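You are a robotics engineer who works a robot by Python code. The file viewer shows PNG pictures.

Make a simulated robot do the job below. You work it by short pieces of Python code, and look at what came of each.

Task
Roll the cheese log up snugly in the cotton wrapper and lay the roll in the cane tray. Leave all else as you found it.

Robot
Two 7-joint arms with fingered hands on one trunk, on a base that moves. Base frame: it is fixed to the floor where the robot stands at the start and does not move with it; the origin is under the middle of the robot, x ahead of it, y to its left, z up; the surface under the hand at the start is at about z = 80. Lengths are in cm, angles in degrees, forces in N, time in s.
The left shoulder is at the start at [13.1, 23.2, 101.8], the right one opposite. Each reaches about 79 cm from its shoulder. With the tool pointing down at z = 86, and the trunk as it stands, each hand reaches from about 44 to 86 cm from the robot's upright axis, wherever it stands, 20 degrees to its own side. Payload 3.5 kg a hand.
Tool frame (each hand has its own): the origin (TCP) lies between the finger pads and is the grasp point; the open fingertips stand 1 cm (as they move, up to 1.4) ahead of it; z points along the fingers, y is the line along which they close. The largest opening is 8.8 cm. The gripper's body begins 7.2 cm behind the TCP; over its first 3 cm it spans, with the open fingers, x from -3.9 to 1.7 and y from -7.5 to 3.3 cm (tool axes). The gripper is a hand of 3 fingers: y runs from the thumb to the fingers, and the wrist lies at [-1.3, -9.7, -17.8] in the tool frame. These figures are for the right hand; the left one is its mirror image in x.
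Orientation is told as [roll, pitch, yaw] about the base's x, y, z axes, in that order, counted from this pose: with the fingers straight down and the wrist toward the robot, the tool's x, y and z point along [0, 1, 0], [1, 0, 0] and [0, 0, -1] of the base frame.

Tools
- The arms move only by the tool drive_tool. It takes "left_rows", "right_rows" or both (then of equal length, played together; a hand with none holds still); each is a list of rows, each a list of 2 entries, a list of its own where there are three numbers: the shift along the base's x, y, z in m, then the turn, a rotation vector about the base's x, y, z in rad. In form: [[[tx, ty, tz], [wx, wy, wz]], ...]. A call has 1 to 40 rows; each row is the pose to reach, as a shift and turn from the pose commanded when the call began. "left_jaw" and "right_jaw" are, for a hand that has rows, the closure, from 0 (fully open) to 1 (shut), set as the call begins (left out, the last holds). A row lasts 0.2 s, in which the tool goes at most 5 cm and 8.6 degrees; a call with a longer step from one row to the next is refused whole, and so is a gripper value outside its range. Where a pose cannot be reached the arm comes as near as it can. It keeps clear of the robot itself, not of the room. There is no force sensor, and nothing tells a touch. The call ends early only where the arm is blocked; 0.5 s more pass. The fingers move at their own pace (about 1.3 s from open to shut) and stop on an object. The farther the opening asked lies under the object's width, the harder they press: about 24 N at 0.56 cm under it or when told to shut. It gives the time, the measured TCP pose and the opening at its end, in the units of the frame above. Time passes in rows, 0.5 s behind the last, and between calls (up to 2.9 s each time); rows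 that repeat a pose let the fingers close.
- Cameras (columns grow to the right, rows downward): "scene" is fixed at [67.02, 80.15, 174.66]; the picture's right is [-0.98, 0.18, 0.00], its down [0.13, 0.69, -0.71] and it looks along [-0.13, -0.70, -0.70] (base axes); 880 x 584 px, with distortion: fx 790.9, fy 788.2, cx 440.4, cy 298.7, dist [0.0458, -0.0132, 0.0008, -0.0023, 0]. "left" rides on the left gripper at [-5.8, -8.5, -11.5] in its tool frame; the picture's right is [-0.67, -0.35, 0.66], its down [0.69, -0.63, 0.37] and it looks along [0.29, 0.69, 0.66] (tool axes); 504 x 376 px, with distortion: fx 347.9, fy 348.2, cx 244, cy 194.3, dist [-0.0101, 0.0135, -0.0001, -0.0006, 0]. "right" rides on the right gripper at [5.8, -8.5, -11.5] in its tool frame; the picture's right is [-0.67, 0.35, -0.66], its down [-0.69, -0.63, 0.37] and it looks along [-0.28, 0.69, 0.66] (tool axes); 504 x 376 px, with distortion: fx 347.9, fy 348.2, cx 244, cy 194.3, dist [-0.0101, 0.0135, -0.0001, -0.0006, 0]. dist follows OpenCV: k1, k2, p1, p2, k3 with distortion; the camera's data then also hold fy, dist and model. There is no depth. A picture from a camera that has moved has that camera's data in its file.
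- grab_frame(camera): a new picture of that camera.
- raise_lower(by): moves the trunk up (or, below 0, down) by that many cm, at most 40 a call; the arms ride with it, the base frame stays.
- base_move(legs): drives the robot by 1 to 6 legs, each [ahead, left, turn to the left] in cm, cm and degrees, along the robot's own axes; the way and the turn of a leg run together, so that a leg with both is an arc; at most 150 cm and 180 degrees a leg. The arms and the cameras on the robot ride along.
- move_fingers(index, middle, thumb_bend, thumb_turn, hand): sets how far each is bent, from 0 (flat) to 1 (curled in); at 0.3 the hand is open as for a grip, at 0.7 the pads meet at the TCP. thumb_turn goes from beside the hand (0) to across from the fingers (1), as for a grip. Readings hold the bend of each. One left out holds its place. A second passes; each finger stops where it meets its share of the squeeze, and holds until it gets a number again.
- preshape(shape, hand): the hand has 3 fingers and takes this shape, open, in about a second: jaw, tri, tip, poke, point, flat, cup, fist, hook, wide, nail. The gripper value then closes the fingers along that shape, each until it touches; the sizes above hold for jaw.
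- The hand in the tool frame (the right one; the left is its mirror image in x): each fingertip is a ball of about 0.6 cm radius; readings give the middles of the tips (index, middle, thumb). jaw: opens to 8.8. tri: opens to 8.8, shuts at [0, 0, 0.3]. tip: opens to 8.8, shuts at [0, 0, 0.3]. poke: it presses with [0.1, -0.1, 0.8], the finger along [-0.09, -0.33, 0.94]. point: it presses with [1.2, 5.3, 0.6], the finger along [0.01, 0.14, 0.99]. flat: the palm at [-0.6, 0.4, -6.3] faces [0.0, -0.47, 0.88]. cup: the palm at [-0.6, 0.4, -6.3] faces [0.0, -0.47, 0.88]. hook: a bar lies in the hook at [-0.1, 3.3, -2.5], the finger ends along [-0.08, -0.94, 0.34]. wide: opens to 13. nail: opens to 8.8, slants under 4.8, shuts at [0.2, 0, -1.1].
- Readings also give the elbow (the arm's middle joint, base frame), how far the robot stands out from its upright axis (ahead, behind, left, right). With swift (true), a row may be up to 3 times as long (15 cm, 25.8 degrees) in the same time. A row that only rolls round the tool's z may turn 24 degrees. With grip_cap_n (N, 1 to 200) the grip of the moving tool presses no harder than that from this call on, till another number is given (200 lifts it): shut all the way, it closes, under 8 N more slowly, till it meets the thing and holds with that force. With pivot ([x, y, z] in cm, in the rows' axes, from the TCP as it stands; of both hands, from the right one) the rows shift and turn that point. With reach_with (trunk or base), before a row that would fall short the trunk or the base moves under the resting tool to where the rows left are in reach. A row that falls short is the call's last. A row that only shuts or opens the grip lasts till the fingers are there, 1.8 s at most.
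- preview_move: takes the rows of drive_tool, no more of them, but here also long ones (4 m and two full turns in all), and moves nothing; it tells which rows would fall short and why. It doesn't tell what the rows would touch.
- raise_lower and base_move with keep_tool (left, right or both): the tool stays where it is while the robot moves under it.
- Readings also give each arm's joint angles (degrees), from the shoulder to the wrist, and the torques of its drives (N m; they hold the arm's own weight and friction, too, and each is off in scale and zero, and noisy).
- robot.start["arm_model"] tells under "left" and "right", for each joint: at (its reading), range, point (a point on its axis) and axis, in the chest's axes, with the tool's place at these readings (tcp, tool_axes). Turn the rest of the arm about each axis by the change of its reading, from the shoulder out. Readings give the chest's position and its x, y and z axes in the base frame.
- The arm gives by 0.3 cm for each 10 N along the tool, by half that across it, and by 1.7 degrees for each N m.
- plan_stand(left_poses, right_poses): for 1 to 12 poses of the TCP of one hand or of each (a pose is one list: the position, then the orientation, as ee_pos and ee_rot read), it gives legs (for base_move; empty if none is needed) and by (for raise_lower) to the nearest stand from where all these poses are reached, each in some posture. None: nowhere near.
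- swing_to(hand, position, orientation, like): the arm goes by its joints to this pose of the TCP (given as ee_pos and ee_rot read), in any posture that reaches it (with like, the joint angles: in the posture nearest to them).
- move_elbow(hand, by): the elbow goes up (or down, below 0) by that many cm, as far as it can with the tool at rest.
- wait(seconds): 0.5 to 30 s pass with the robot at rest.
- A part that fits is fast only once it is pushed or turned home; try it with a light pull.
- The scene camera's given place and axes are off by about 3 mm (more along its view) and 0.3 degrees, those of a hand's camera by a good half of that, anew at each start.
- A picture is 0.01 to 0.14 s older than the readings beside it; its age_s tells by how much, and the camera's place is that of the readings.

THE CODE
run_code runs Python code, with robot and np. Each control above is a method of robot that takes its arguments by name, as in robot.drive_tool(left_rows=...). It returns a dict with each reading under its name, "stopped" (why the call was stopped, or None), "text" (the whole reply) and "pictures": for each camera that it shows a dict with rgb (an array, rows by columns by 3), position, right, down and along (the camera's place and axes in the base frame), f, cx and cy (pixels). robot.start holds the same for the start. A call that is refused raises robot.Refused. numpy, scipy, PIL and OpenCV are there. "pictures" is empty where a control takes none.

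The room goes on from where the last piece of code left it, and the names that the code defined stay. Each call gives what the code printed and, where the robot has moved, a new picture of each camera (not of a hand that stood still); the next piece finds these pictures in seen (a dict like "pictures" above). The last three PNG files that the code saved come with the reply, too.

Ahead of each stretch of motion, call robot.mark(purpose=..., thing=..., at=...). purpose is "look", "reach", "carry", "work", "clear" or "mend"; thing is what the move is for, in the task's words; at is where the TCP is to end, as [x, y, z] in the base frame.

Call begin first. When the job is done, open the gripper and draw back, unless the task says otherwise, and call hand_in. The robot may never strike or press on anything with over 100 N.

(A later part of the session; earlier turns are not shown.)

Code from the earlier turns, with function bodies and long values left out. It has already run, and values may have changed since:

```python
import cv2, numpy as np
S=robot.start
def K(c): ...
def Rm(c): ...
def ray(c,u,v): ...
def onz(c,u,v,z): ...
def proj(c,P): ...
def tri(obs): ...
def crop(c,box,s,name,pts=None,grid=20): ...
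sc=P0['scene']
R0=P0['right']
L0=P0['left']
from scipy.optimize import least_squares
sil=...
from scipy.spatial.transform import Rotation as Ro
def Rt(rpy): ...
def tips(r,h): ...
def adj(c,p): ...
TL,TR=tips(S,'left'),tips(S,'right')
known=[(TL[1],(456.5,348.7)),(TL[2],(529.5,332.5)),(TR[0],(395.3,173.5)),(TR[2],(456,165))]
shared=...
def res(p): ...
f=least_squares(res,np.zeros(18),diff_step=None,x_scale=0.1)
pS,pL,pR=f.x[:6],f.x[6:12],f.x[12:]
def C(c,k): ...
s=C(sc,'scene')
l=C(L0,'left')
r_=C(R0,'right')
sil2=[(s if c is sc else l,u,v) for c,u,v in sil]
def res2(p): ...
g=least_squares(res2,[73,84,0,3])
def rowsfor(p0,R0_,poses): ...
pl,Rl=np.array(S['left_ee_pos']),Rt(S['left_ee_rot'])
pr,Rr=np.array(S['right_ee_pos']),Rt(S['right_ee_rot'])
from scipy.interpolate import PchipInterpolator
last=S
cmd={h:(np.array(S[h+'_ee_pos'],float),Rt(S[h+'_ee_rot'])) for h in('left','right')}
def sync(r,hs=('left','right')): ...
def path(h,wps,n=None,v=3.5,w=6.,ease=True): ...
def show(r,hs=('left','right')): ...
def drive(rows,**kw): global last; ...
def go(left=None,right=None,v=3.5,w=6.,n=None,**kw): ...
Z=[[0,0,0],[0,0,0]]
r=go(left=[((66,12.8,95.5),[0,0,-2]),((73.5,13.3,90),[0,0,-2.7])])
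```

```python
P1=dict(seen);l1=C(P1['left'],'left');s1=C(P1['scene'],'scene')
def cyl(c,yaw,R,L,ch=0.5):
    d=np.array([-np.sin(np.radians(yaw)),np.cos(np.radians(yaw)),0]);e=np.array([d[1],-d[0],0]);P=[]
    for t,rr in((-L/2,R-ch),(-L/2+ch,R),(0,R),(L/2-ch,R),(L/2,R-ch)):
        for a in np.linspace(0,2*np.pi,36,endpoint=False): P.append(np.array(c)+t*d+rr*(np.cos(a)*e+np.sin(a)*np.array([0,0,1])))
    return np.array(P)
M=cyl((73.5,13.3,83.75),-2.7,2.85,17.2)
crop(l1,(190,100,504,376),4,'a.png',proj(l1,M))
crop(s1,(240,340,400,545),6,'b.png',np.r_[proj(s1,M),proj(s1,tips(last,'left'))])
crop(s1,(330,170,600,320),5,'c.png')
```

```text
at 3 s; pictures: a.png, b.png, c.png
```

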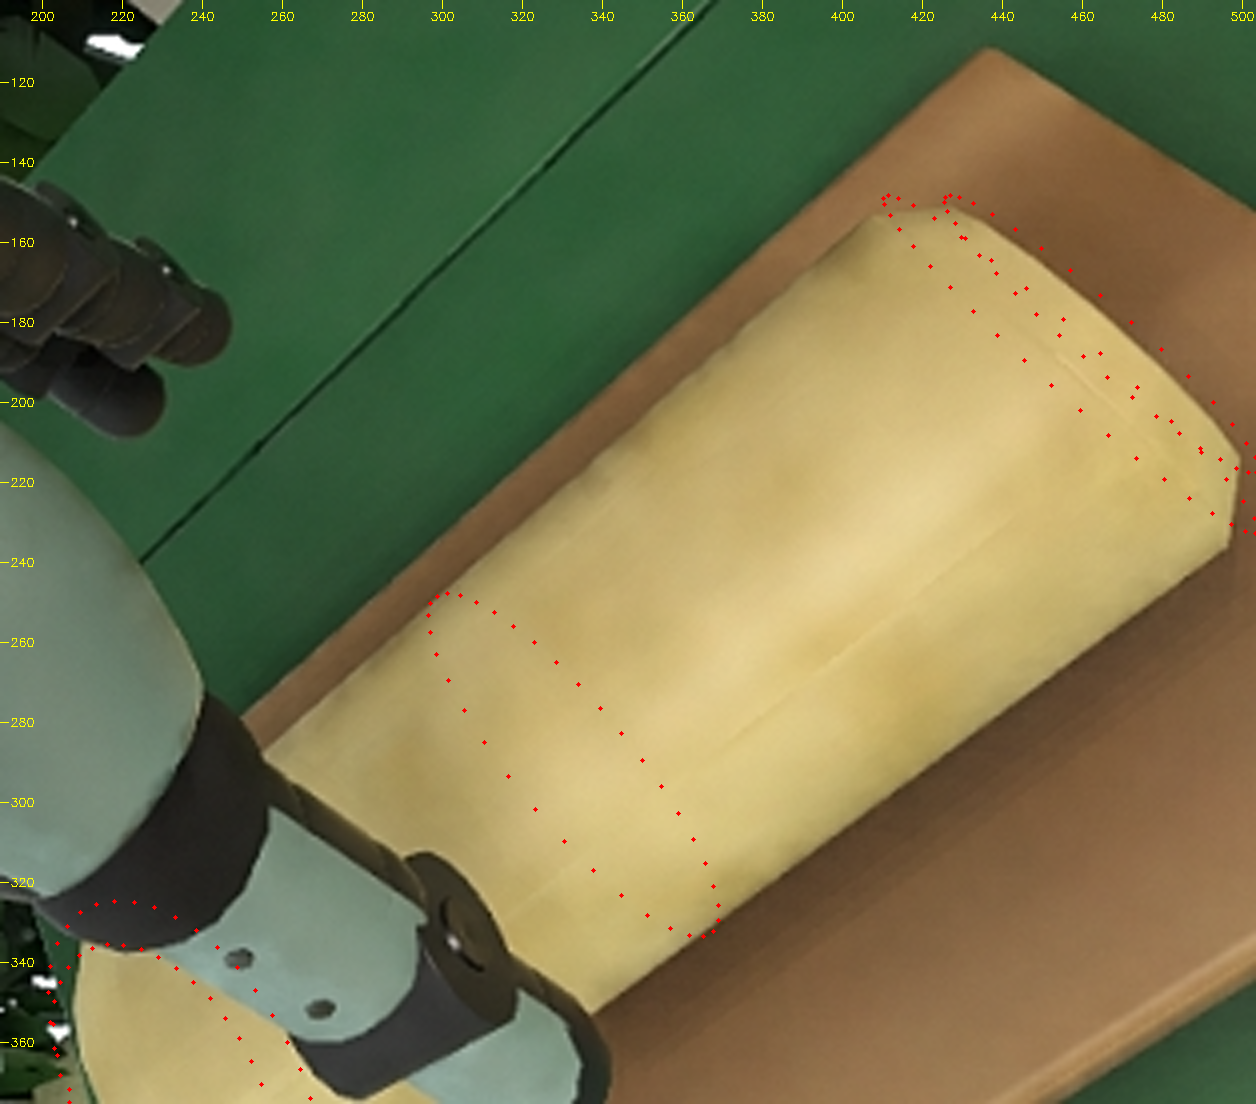

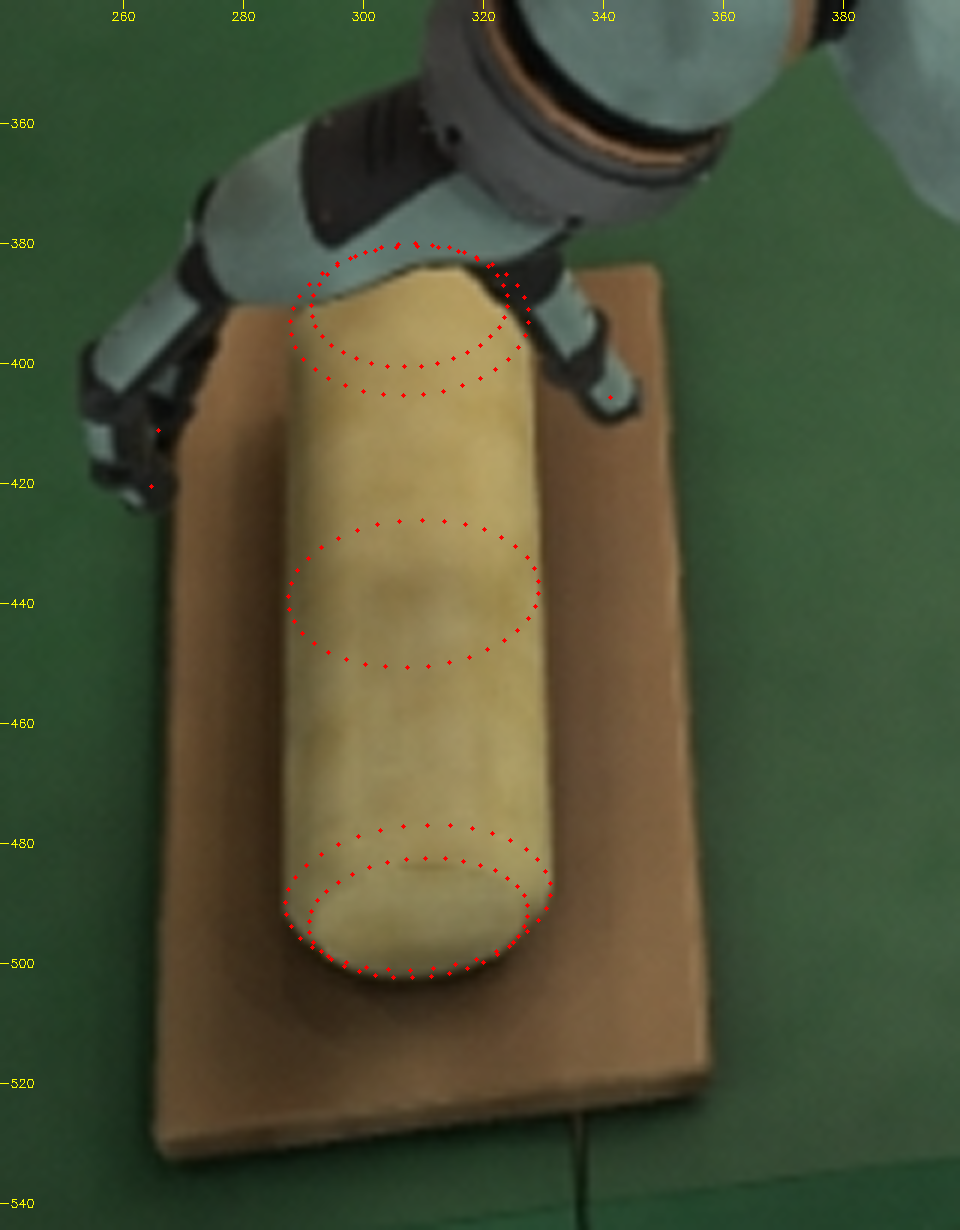

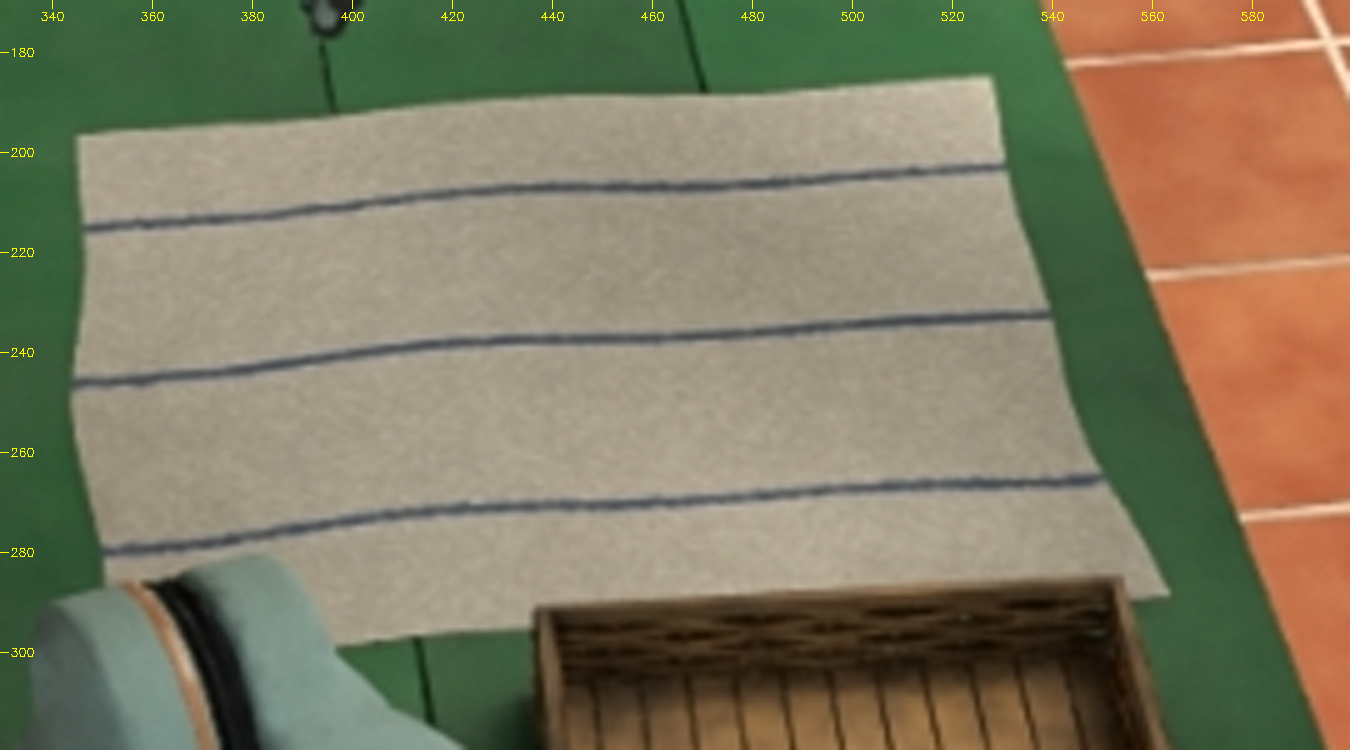

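```python
print('cloth near edge',[onz(s1,u,v,80.15) for u,v in((528,185),(531,202.7),(539.5,232.5),(550,265.3),(563.5,288.5))])
r=go(left=[((73.5,13.25,83.05),[0,0,-2.7])],v=2.5)
r=drive({'left':[Z]},left_jaw=1.0,grip_cap_n=14)
print(r['left_fingertips'])
```

```text
cloth near edge [array([ 26.89, -43.07,  80.15]), array([ 27.8 , -37.38,  80.15]), array([ 28.58, -28.32,  80.15]), array([ 29.18, -19.14,  80.15]), array([ 28.54, -12.94,  80.15])]
t 4.7 stopped None
left [73.56, 13.17, 83.12] [-0.2, 0.0, -2.4] w 8.75 bend [0.3, 0.3, 0.3, 0.97] cmd [73.5  13.25 83.05] 
  tips [[78.44, 12.41, 82.9], [78.64, 13.89, 82.84], [68.55, 13.41, 82.99]] 
  q [92.9, 43.6, -56.2, 71.6, 78.1, -84.6, 69.9] tau [19.78, 5.57, 6.21, 1.08, -0.22, 0.41, -0.05]
t 6.8 stopped None
left [73.54, 13.17, 83.11] [-0.2, 0.1, -2.4] w 5.13 bend [0.47, 0.46, 0.47, 0.99] cmd [73.5  13.25 83.05] 
  tips [[76.71, 12.51, 82.83], [76.78, 13.97, 82.82], [70.36, 13.26, 82.81]] 
  q [92.8, 43.6, -56.2, 71.6, 78.1, -84.6, 70.0] tau [21.54, 5.46, 6.92, 0.0, -0.54, 0.54, -0.11]
[[-0.53, 3.2, 0.28], [0.94, 3.2, 0.28], [-0.04, -3.18, 0.31]]
at 7 s; pictures: scene, left
```

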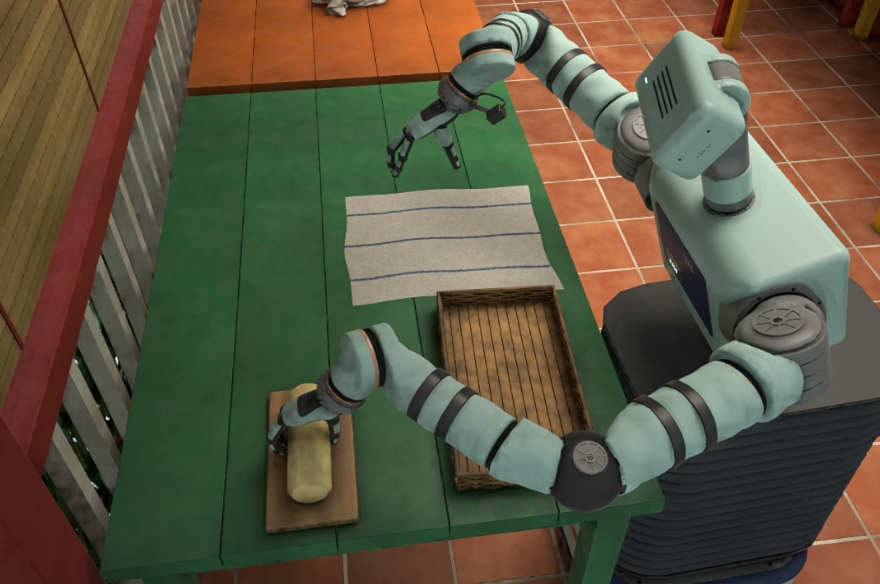

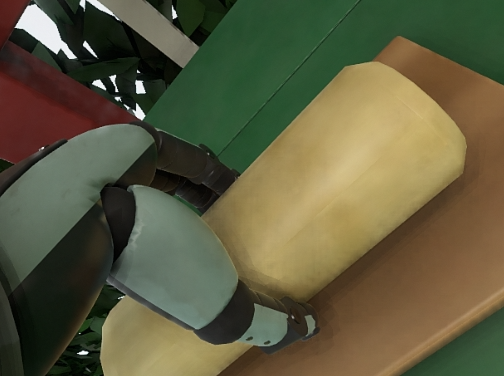

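```python
robot.mark(purpose='carry',thing='cheese log onto the cotton wrapper',at=[44.3,-29.7,82.3])
r=go(left=[((73.3,13.2,86),[0,0,-2.7]),((70.5,10.5,91.5),[0,0,-3.2])],v=2.5)
```

```text
t 8.3 stopped None
left [70.38, 10.45, 91.83] [-0.1, -0.1, -3.0] w 5.01 bend [0.46, 0.46, 0.49, 0.99] cmd [70.5 10.5 91.5] 
  tips [[73.55, 9.75, 91.56], [73.71, 11.21, 91.55], [67.23, 10.66, 91.68]] 
  q [101.0, 45.5, -54.7, 78.5, 88.4, -98.6, 79.3] tau [21.68, 5.42, 8.33, -0.3, -0.58, 0.51, -0.07]
at 8 s; pictures: scene, left
```

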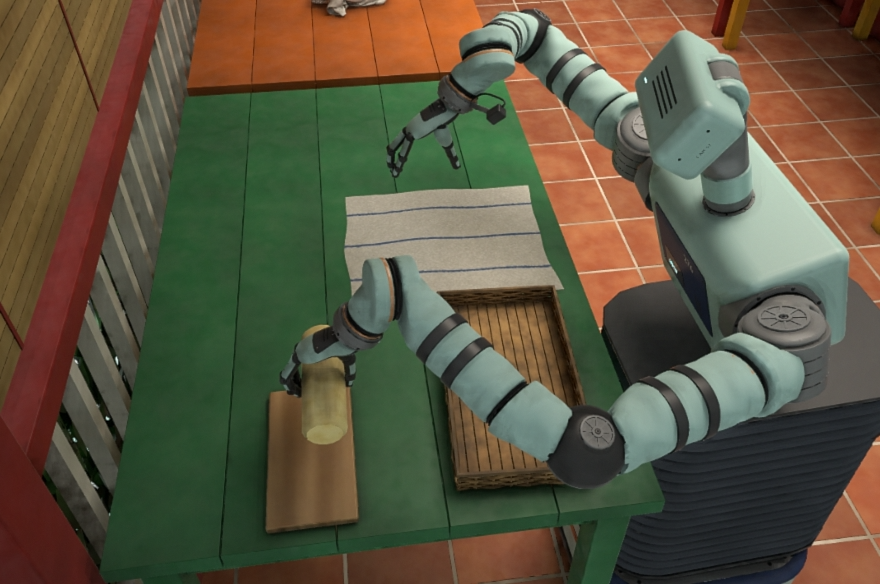

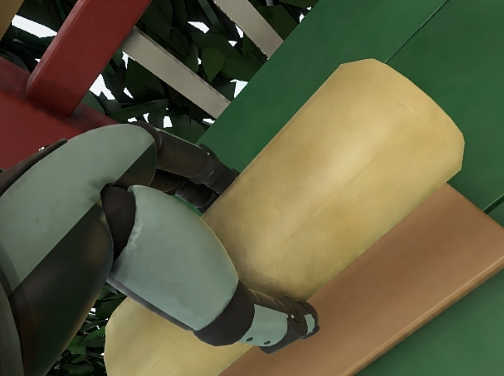

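```python
r=robot.base_move(legs=[[-14,-26.5,0]]);last=r;sync(r);show(r);print(r['robot x, y, heading'],r['chest position'])
```

```text
t 10.7 stopped None
left [56.63, -15.83, 91.8] [-0.1, -0.1, -3.0] w 5.01 bend [0.46, 0.46, 0.49, 0.99] cmd [ 56.63 -15.83  91.8 ] 
  tips [[59.8, -16.53, 91.53], [59.96, -15.07, 91.52], [53.48, -15.62, 91.65]] 
  q [101.0, 45.4, -54.7, 78.5, 88.4, -98.6, 79.2] tau [21.47, 5.28, 7.94, -0.05, -0.73, 0.53, -0.07]
right [36.77, -50.3, 100.45] [0.1, 0.1, 0.0] w 8.76 bend [0.3, 0.3, 0.3, 0.97] cmd [ 36.77 -50.3  100.45] 
  tips [[41.65, -49.78, 100.25], [41.68, -51.18, 100.1], [31.78, -50.33, 100.39]] 
  q [100.2, 89.5, -45.1, 124.8, -129.7, 109.1, -153.8] tau [6.92, 2.59, 5.03, -2.41, -0.4, -0.38, 0.0]
[-13.83, -25.96, -0.1] [-6.46, -26.24, 100.74]
at 11 s; pictures: scene, right, left
```

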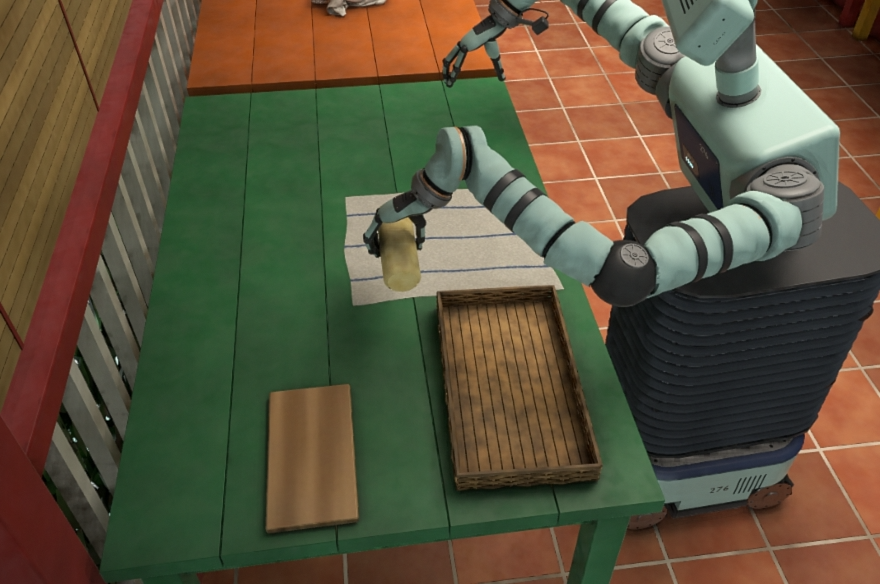

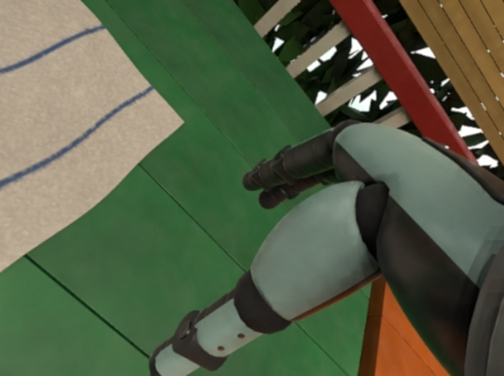

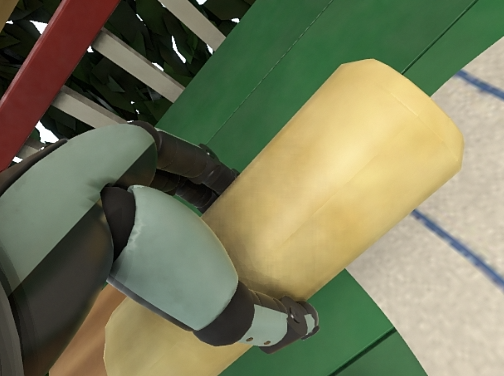

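```python
P2=dict(seen);l2=C(P2['left'],'left');s2=C(P2['scene'],'scene');r2=C(P2['right'],'right')
print(tri([(s,345,196.5),(r2,184,122)]))
print(tri([(s,346.5,215.5),(r2,152,88)]))
print(tri([(s,344,246.5),(r2,105,26.5)]),tri([(r_,205,245),(r2,105,26.5)]))
print(tri([(s,344,246.5),(l2,459,72.5),(r2,105,26.5),(r_,205,245)]))
print(tri([(s,350.5,280.5),(l2,413,211),(r_,146,191.5)]))
p=np.array(last['left_ee_pos'])
M=cyl(p+[0,0.05,0.6],-3.2,2.85,16.7)
crop(l2,(90,40,504,376),3,'a.png',proj(l2,M))
crop(s2,(340,180,460,310),7,'b.png',np.r_[proj(s2,M),proj(s2,tips(last,'left'))])
```

```text
(array([ 63.14, -45.83,  80.12]), [0.06, 0.06])
(array([ 63.43, -40.08,  79.94]), [0.04, 0.04])
(array([ 64.83, -31.14,  80.01]), [0.07, 0.07]) (array([ 65.3 , -30.96,  79.57]), [0.1, 0.1])
(array([ 64.81, -31.03,  79.94]), [0.08, 0.27, 0.19, 0.3])
(array([ 63.15, -21.92,  79.14]), [1.47, 3.22, 1.88])
at 11 s; pictures: a.png, b.png
```

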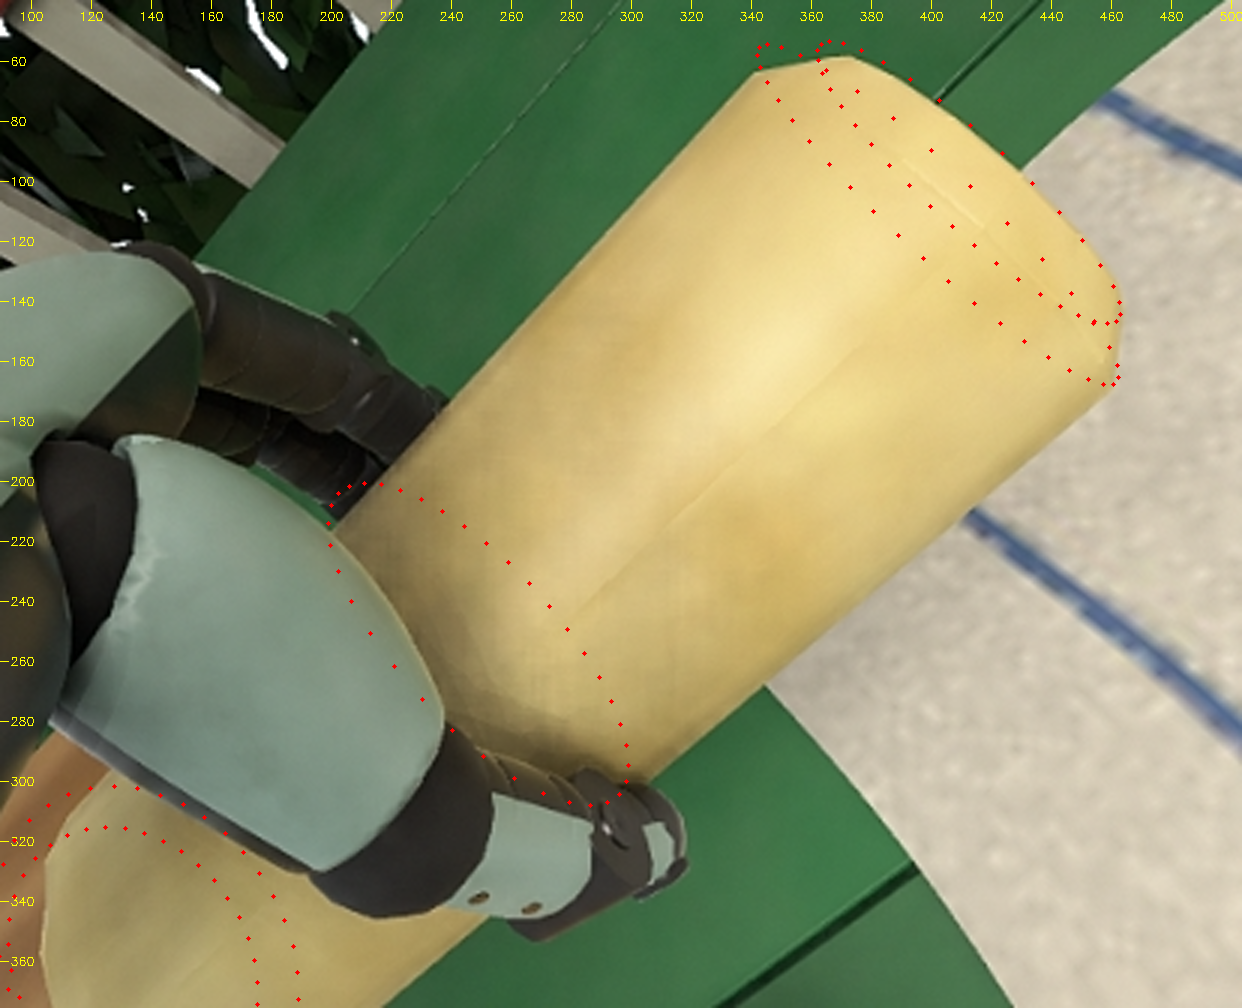

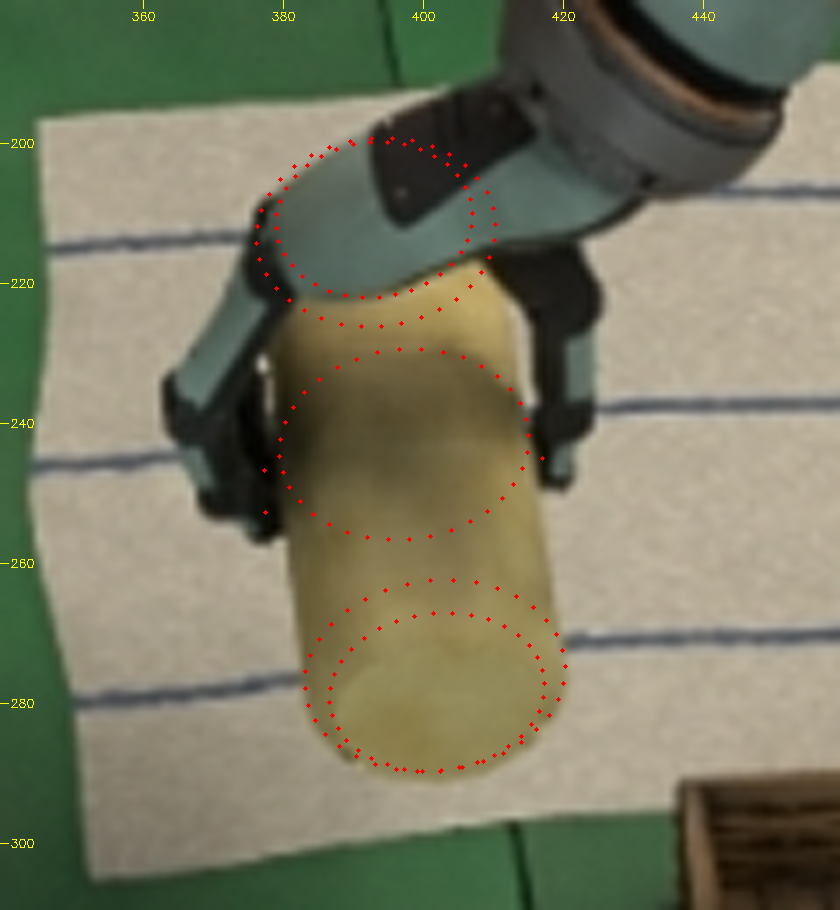

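```python
r=go(left=[((47.5,-27,89.5),[0,0,-4]),((43.7,-29.5,85),[0.7,0,-4]),((43.6,-29.55,82.55),[1,0,-4])],v=3)
print(r['left_fingertips'])
```

```text
t 13.2 stopped None
left [43.49, -29.61, 82.53] [1.1, 0.3, -3.9] w 5.12 bend [0.46, 0.46, 0.48, 0.99] cmd [ 43.6  -29.55  82.55] 
  tips [[46.68, -30.29, 82.14], [46.71, -28.88, 82.23], [40.26, -29.44, 82.21]] 
  q [100.7, 32.8, -69.0, 99.8, 85.0, -109.7, 117.6] tau [19.77, 4.53, 8.69, 0.02, -0.95, -0.01, -0.08]
[[-0.47, 3.23, 0.36], [0.94, 3.16, 0.3], [-0.06, -3.23, 0.34]]
at 13 s; pictures: scene, left
```

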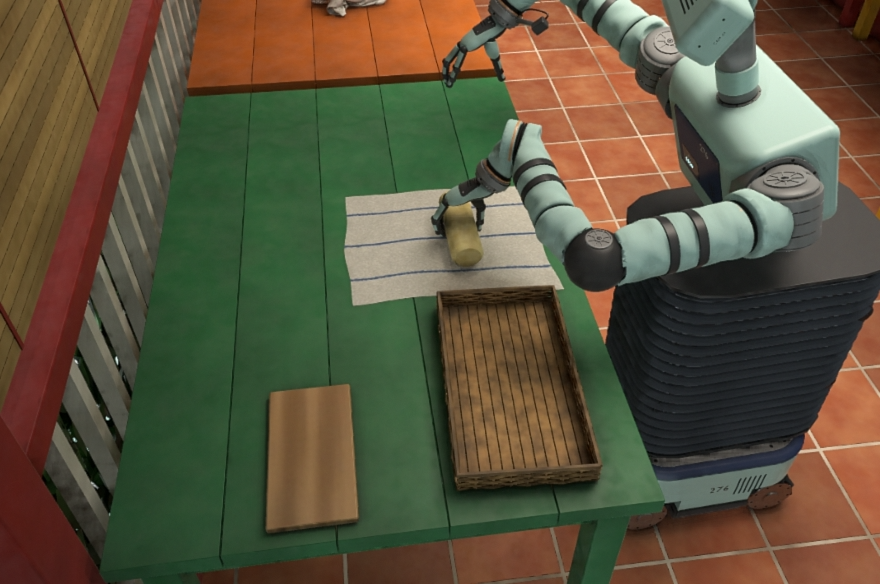

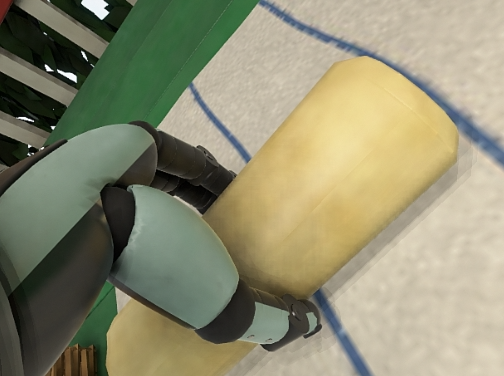

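```python
l3=C(seen['left'],'left');s3=C(seen['scene'],'scene')
M=cyl((43.5,-29.5,83.05),-4,2.85,16.7)
crop(l3,(90,0,504,376),3,'a.png',proj(l3,M))
crop(s3,(410,180,520,290),8,'b.png',np.r_[proj(s3,M),proj(s3,tips(last,'left'))])
psi=np.radians(-4);U=np.array([np.cos(psi),np.sin(psi),0]);Wv=np.array([-np.sin(psi),np.cos(psi),0]);EZ=np.array([0,0,1.])
E=np.array([28.55,-28.4,0])
def cp(u,w,z): return E+u*U+w*Wv+z*EZ
Lw=[(cp(15,0,89),[0,0,-6]),(cp(4,7,87),[0,0,-22]),(cp(2.7,7,80.9),[0,0,-22]),(cp(8,7,89),[0,0,-22]),(cp(19,7,87),[0,0,-22])]
Rw=[(cp(7,-19,95),[0,0,5]),(cp(4,-7,87),[0,0,14]),(cp(2.7,-7,80.9),[0,0,14]),(cp(8,-7,89),[0,0,14]),(cp(19,-7,87),[0,0,14])]
print(robot.preview_move(left_rows=rowsfor(*cmd['left'],[(p,Rt(o)) for p,o in Lw]),right_rows=rowsfor(*cmd['right'],[(p,Rt(o)) for p,o in Rw]))['text'])
```

```text
every row is in reach
left fingertips at the last pose, as now bent (base frame): [[50.8, -24.2, 86.7], [51.3, -23.0, 86.7], [45.0, -21.5, 86.7]]
right fingertips at the last pose, as now bent (base frame): [[51.6, -35.0, 87.0], [52.0, -36.3, 86.9], [42.1, -37.9, 87.1]]
at 13 s; pictures: scene, a.png, b.png
```

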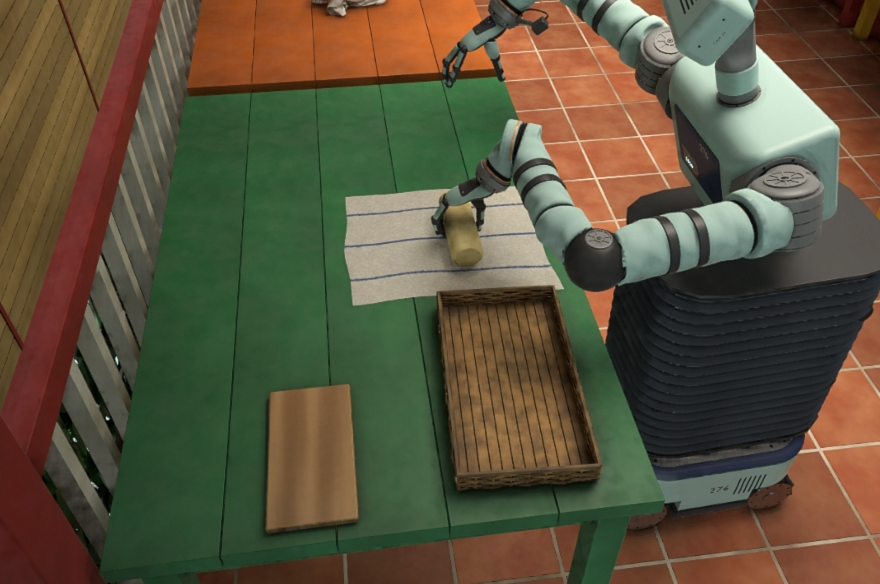

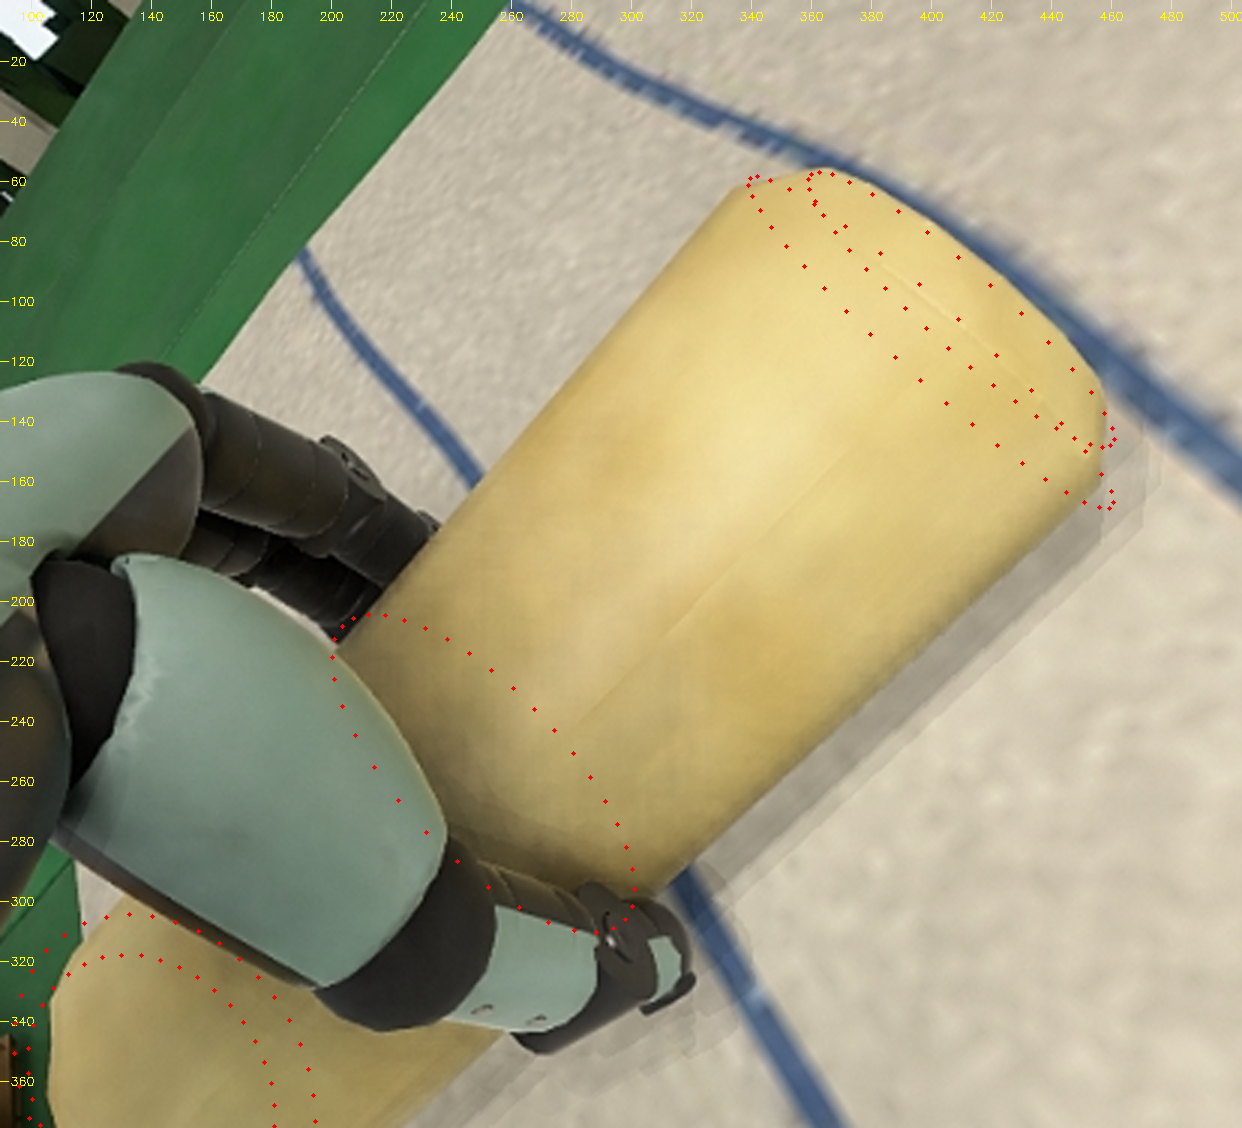

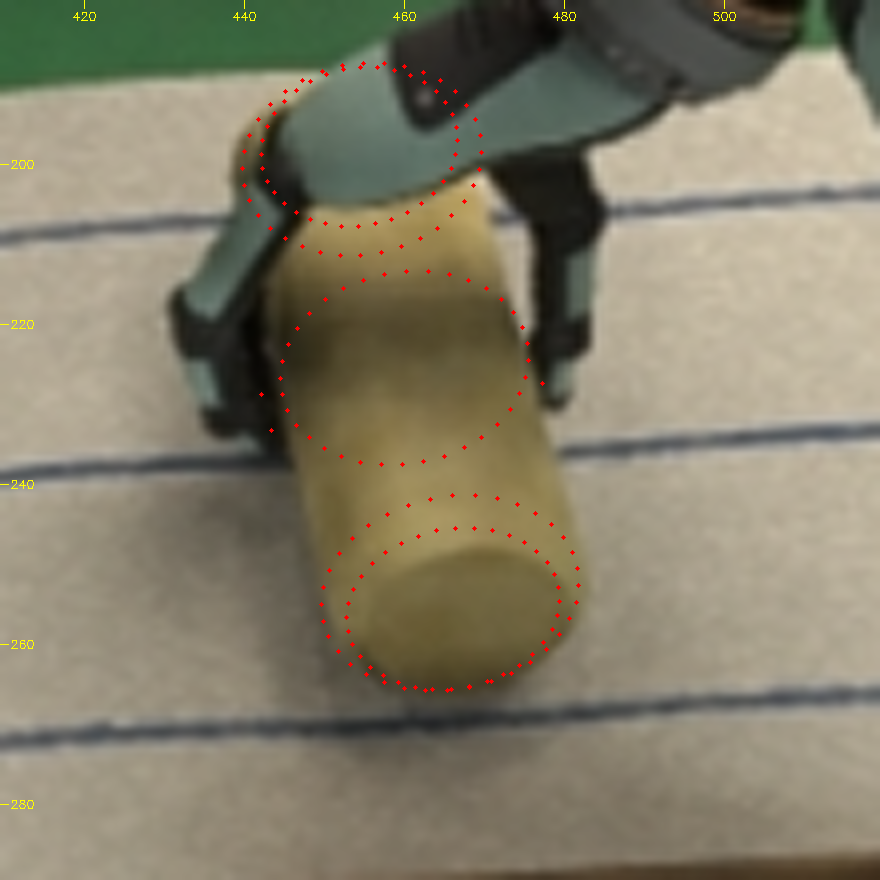

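```python
robot.mark(purpose='clear',thing='cheese log',at=list(cp(15,0,88.5)))
lr=path('left',[(cp(15,0,88.5),[0,0,-5])],n=3)
r=drive({'left':[Z,Z,Z]+lr},left_jaw=0.05)
robot.mark(purpose='reach',thing='near edge of the cotton wrapper',at=list(cp(2.7,7,80.9)))
r=go(left=[(cp(8,5,88.5),[0,0,-16]),(cp(2.7,7,83.5),[0,0,-22])],right=[(cp(4.5,-12,90),[0,0,9]),(cp(2.7,-7,83.5),[0,0,14])],left_jaw=0.68,right_jaw=0.68,v=3.2)
```

```text
t 16.1 stopped None
left [43.57, -29.37, 88.59] [-0.2, 0.2, -4.9] w 8.04 bend [0.33, 0.32, 0.35, 0.98] cmd [ 43.51 -29.45  88.5 ] 
  tips [[48.13, -30.22, 88.32], [48.4, -28.84, 88.24], [38.86, -28.96, 88.42]] 
  q [106.2, 35.6, -65.2, 99.9, 92.9, -111.8, 115.9] tau [17.81, 4.24, 6.73, -1.01, -0.4, 0.01, -0.05]
t 19.2 stopped None
left [31.78, -21.47, 83.44] [0.1, 0.0, -22.0] w 2.84 bend [0.58, 0.57, 0.57, 1.0] cmd [ 31.73 -21.61  83.5 ] 
  tips [[33.29, -22.65, 83.13], [34.08, -21.32, 83.13], [29.8, -20.69, 83.22]] 
  q [91.9, 53.7, -62.6, 136.2, 87.5, -107.3, 112.6] tau [13.73, 3.95, 5.63, -0.36, -0.45, 0.13, -0.06]
right [30.74, -35.48, 83.69] [-0.2, 0.1, 14.0] w 2.82 bend [0.57, 0.57, 0.57, 1.0] cmd [ 30.76 -35.57  83.5 ] 
  tips [[32.56, -34.44, 83.38], [32.88, -35.84, 83.31], [28.74, -35.96, 83.49]] 
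  q [93.3, 62.6, -64.8, 142.8, -159.8, 108.3, -127.8] tau [9.11, 3.71, 5.17, -0.36, -0.31, -0.22, 0.01]
at 19 s; pictures: scene, right, left
```

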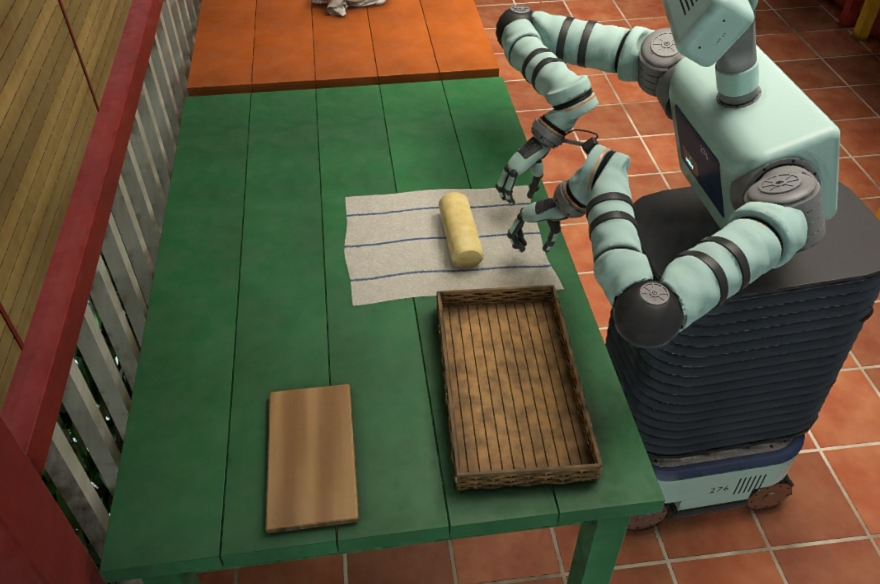

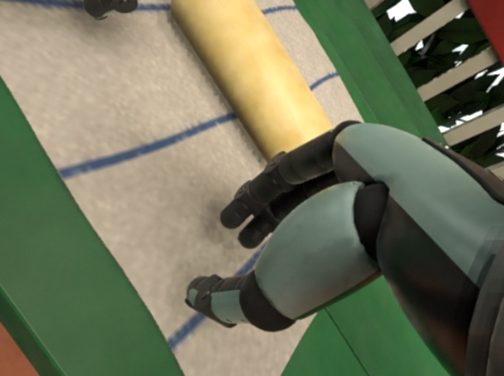

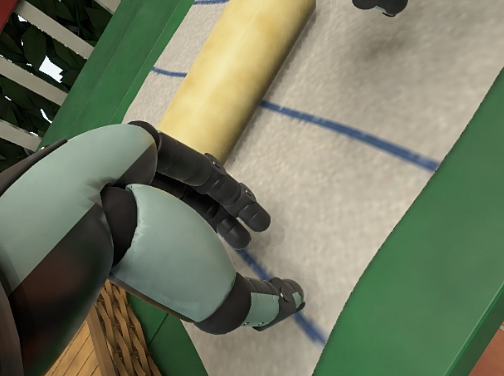

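```python
P4=dict(seen);l4=C(P4['left'],'left');r4=C(P4['right'],'right');s4=C(P4['scene'],'scene')
print(tri([(l4,436,166),(r4,61,174)]),tri([(l4,436,166),(r4,61,174),(s1,539.5,232.5)]))
print(tri([(l4,325,344),(s1,550,265.3)]),tri([(r4,170,346),(s1,531,202.7)]))
for uv in[(436,166),(390,228),(355,280),(325,344)]: print('L',onz(l4,*uv,80.15))
for uv in[(61,174),(110,250),(150,308),(170,346)]: print('R',onz(r4,*uv,80.15))
for h,c,n in(('left',l4,'a.png'),('right',r4,'b.png')):
    T=tips(last,h);G=T.copy();G[:,2]=80.15
    crop(c,(0,0,504,376),2,n,np.r_[proj(c,T),proj(c,G)],50)
crop(s4,(410,170,580,300),7,'c.png',proj(s4,cyl((43.5,-29.5,83.05),-4,2.85,16.7)))
print(last['left_fingertips'],last['right_fingertips'])
```

```text
(array([ 28.26, -28.41,  80.83]), [0.03, 0.03]) (array([ 28.55, -28.4 ,  80.22]), [0.21, 0.14, 0.11])
(array([ 29.09, -19.42,  79.89]), [0.01, 0.01]) (array([ 27.84, -37.18,  80.28]), [0.03, 0.03])
L [ 28.55 -28.63  80.15]
L [ 28.98 -25.37  80.15]
L [ 29.22 -22.6   80.15]
L [ 28.97 -19.5   80.15]
R [ 28.64 -28.25  80.15]
R [ 28.34 -32.17  80.15]
R [ 28.2  -35.31  80.15]
R [ 27.88 -37.21  80.15]
[[-0.53, 1.84, 0.31], [1.0, 2.08, 0.31], [-0.02, -2.13, 0.22]] [[0.57, 2.02, 0.3], [-0.87, 1.99, 0.38], [0.02, -2.06, 0.2]]
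at 19 s; pictures: a.png, b.png, c.png
```

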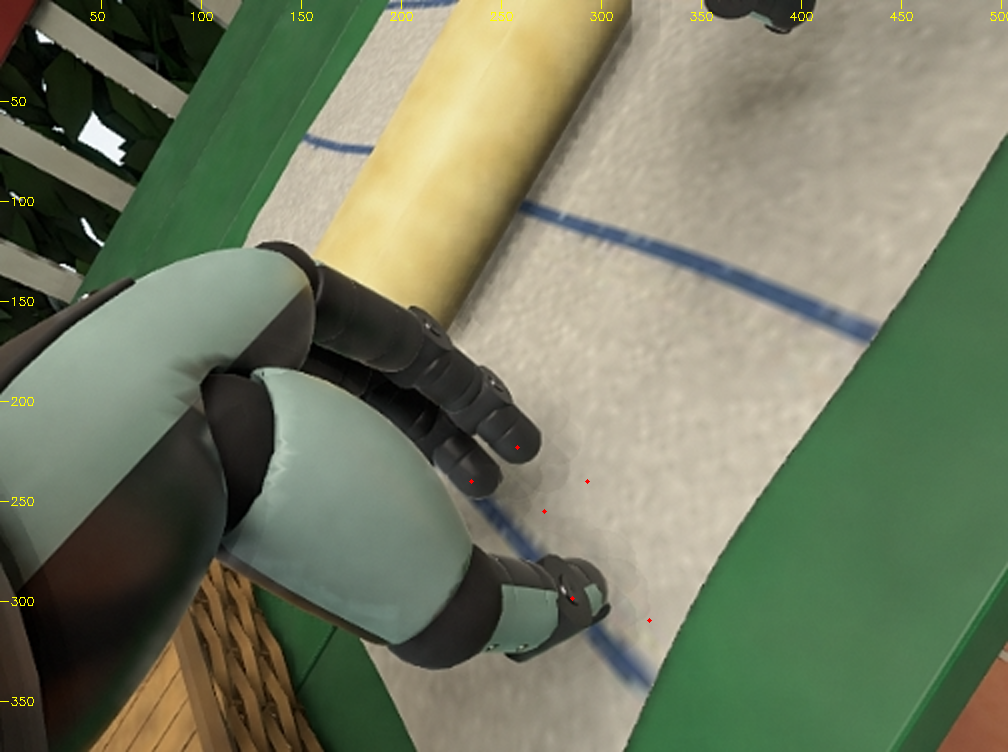

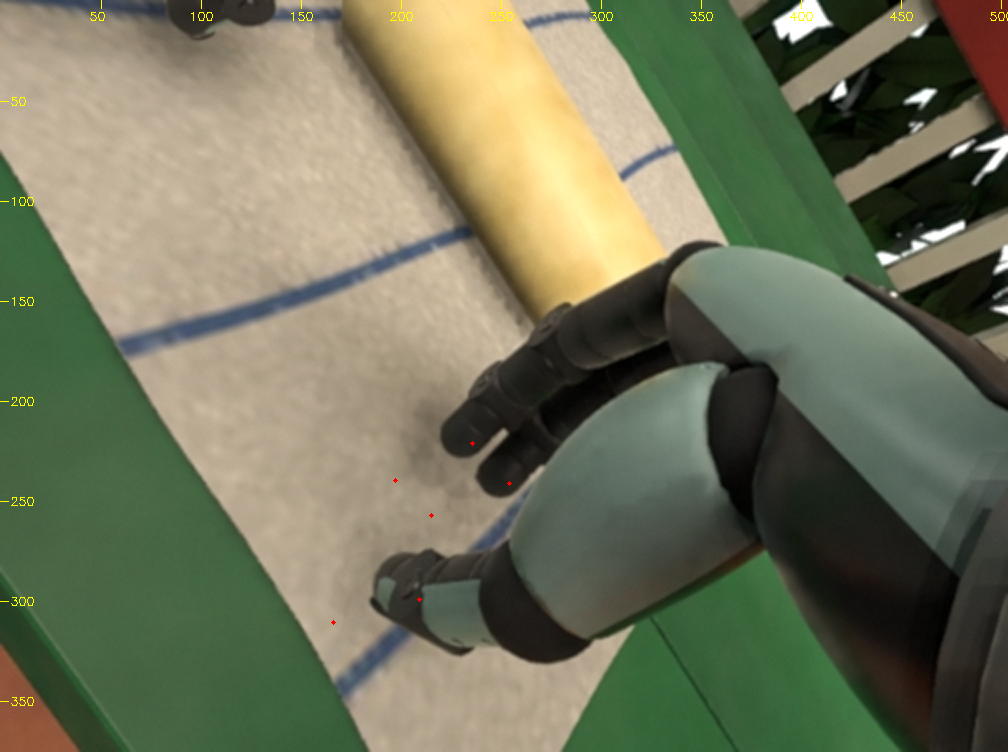

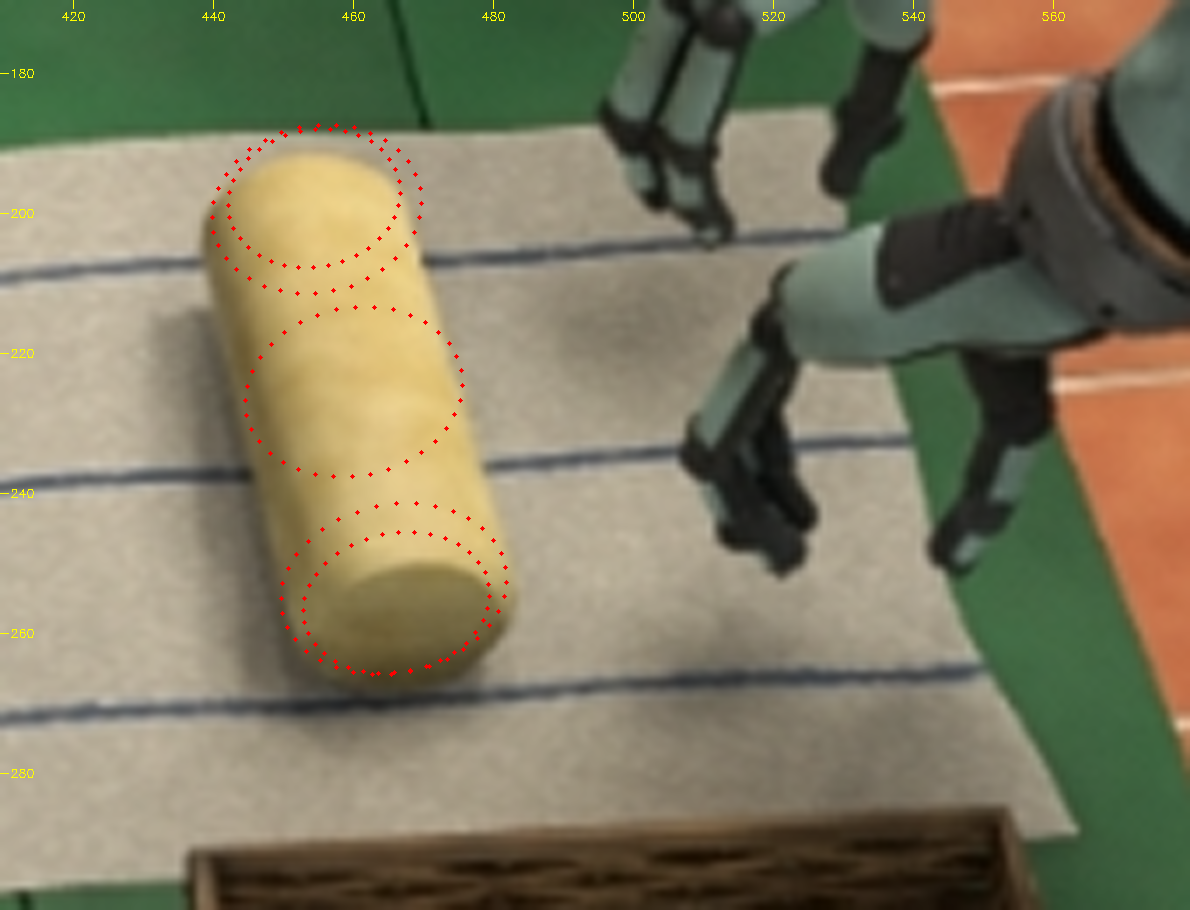

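```python
r=go(left=[(cp(3.05,7,80.8),[0,-1.2,-22])],right=[(cp(3.0,-7,80.65),[0,-1.6,14])],n=4)
print(last['left_fingertips'],last['right_fingertips'])
```

```text
t 20.5 stopped None
left [31.91, -21.55, 81.07] [0.0, -1.0, -22.0] w 2.88 bend [0.58, 0.57, 0.57, 1.0] cmd [ 32.08 -21.63  80.8 ] 
  tips [[33.42, -22.73, 80.79], [34.22, -21.4, 80.8], [30.13, -20.76, 80.93]] 
  q [87.4, 52.5, -64.2, 135.9, 80.2, -105.9, 111.5] tau [10.45, 4.43, 2.85, -0.68, 0.29, 0.2, -0.21]
right [30.91, -35.53, 81.1] [0.1, -1.6, 14.0] w 2.86 bend [0.57, 0.57, 0.56, 1.0] cmd [ 31.05 -35.59  80.65] 
  tips [[32.74, -34.49, 80.86], [33.06, -35.89, 80.77], [29.02, -36.03, 80.91]] 
  q [96.4, 63.8, -76.1, 143.1, -163.6, 100.0, -119.1] tau [7.77, 2.67, 3.79, 0.28, -0.03, -0.09, -0.04]
[[-0.53, 1.84, 0.31], [1.0, 2.08, 0.31], [0.06, -1.95, 0.11]] [[0.57, 2.02, 0.3], [-0.87, 1.99, 0.38], [-0.03, -1.96, 0.14]]
at 20 s; pictures: scene, right, left
```

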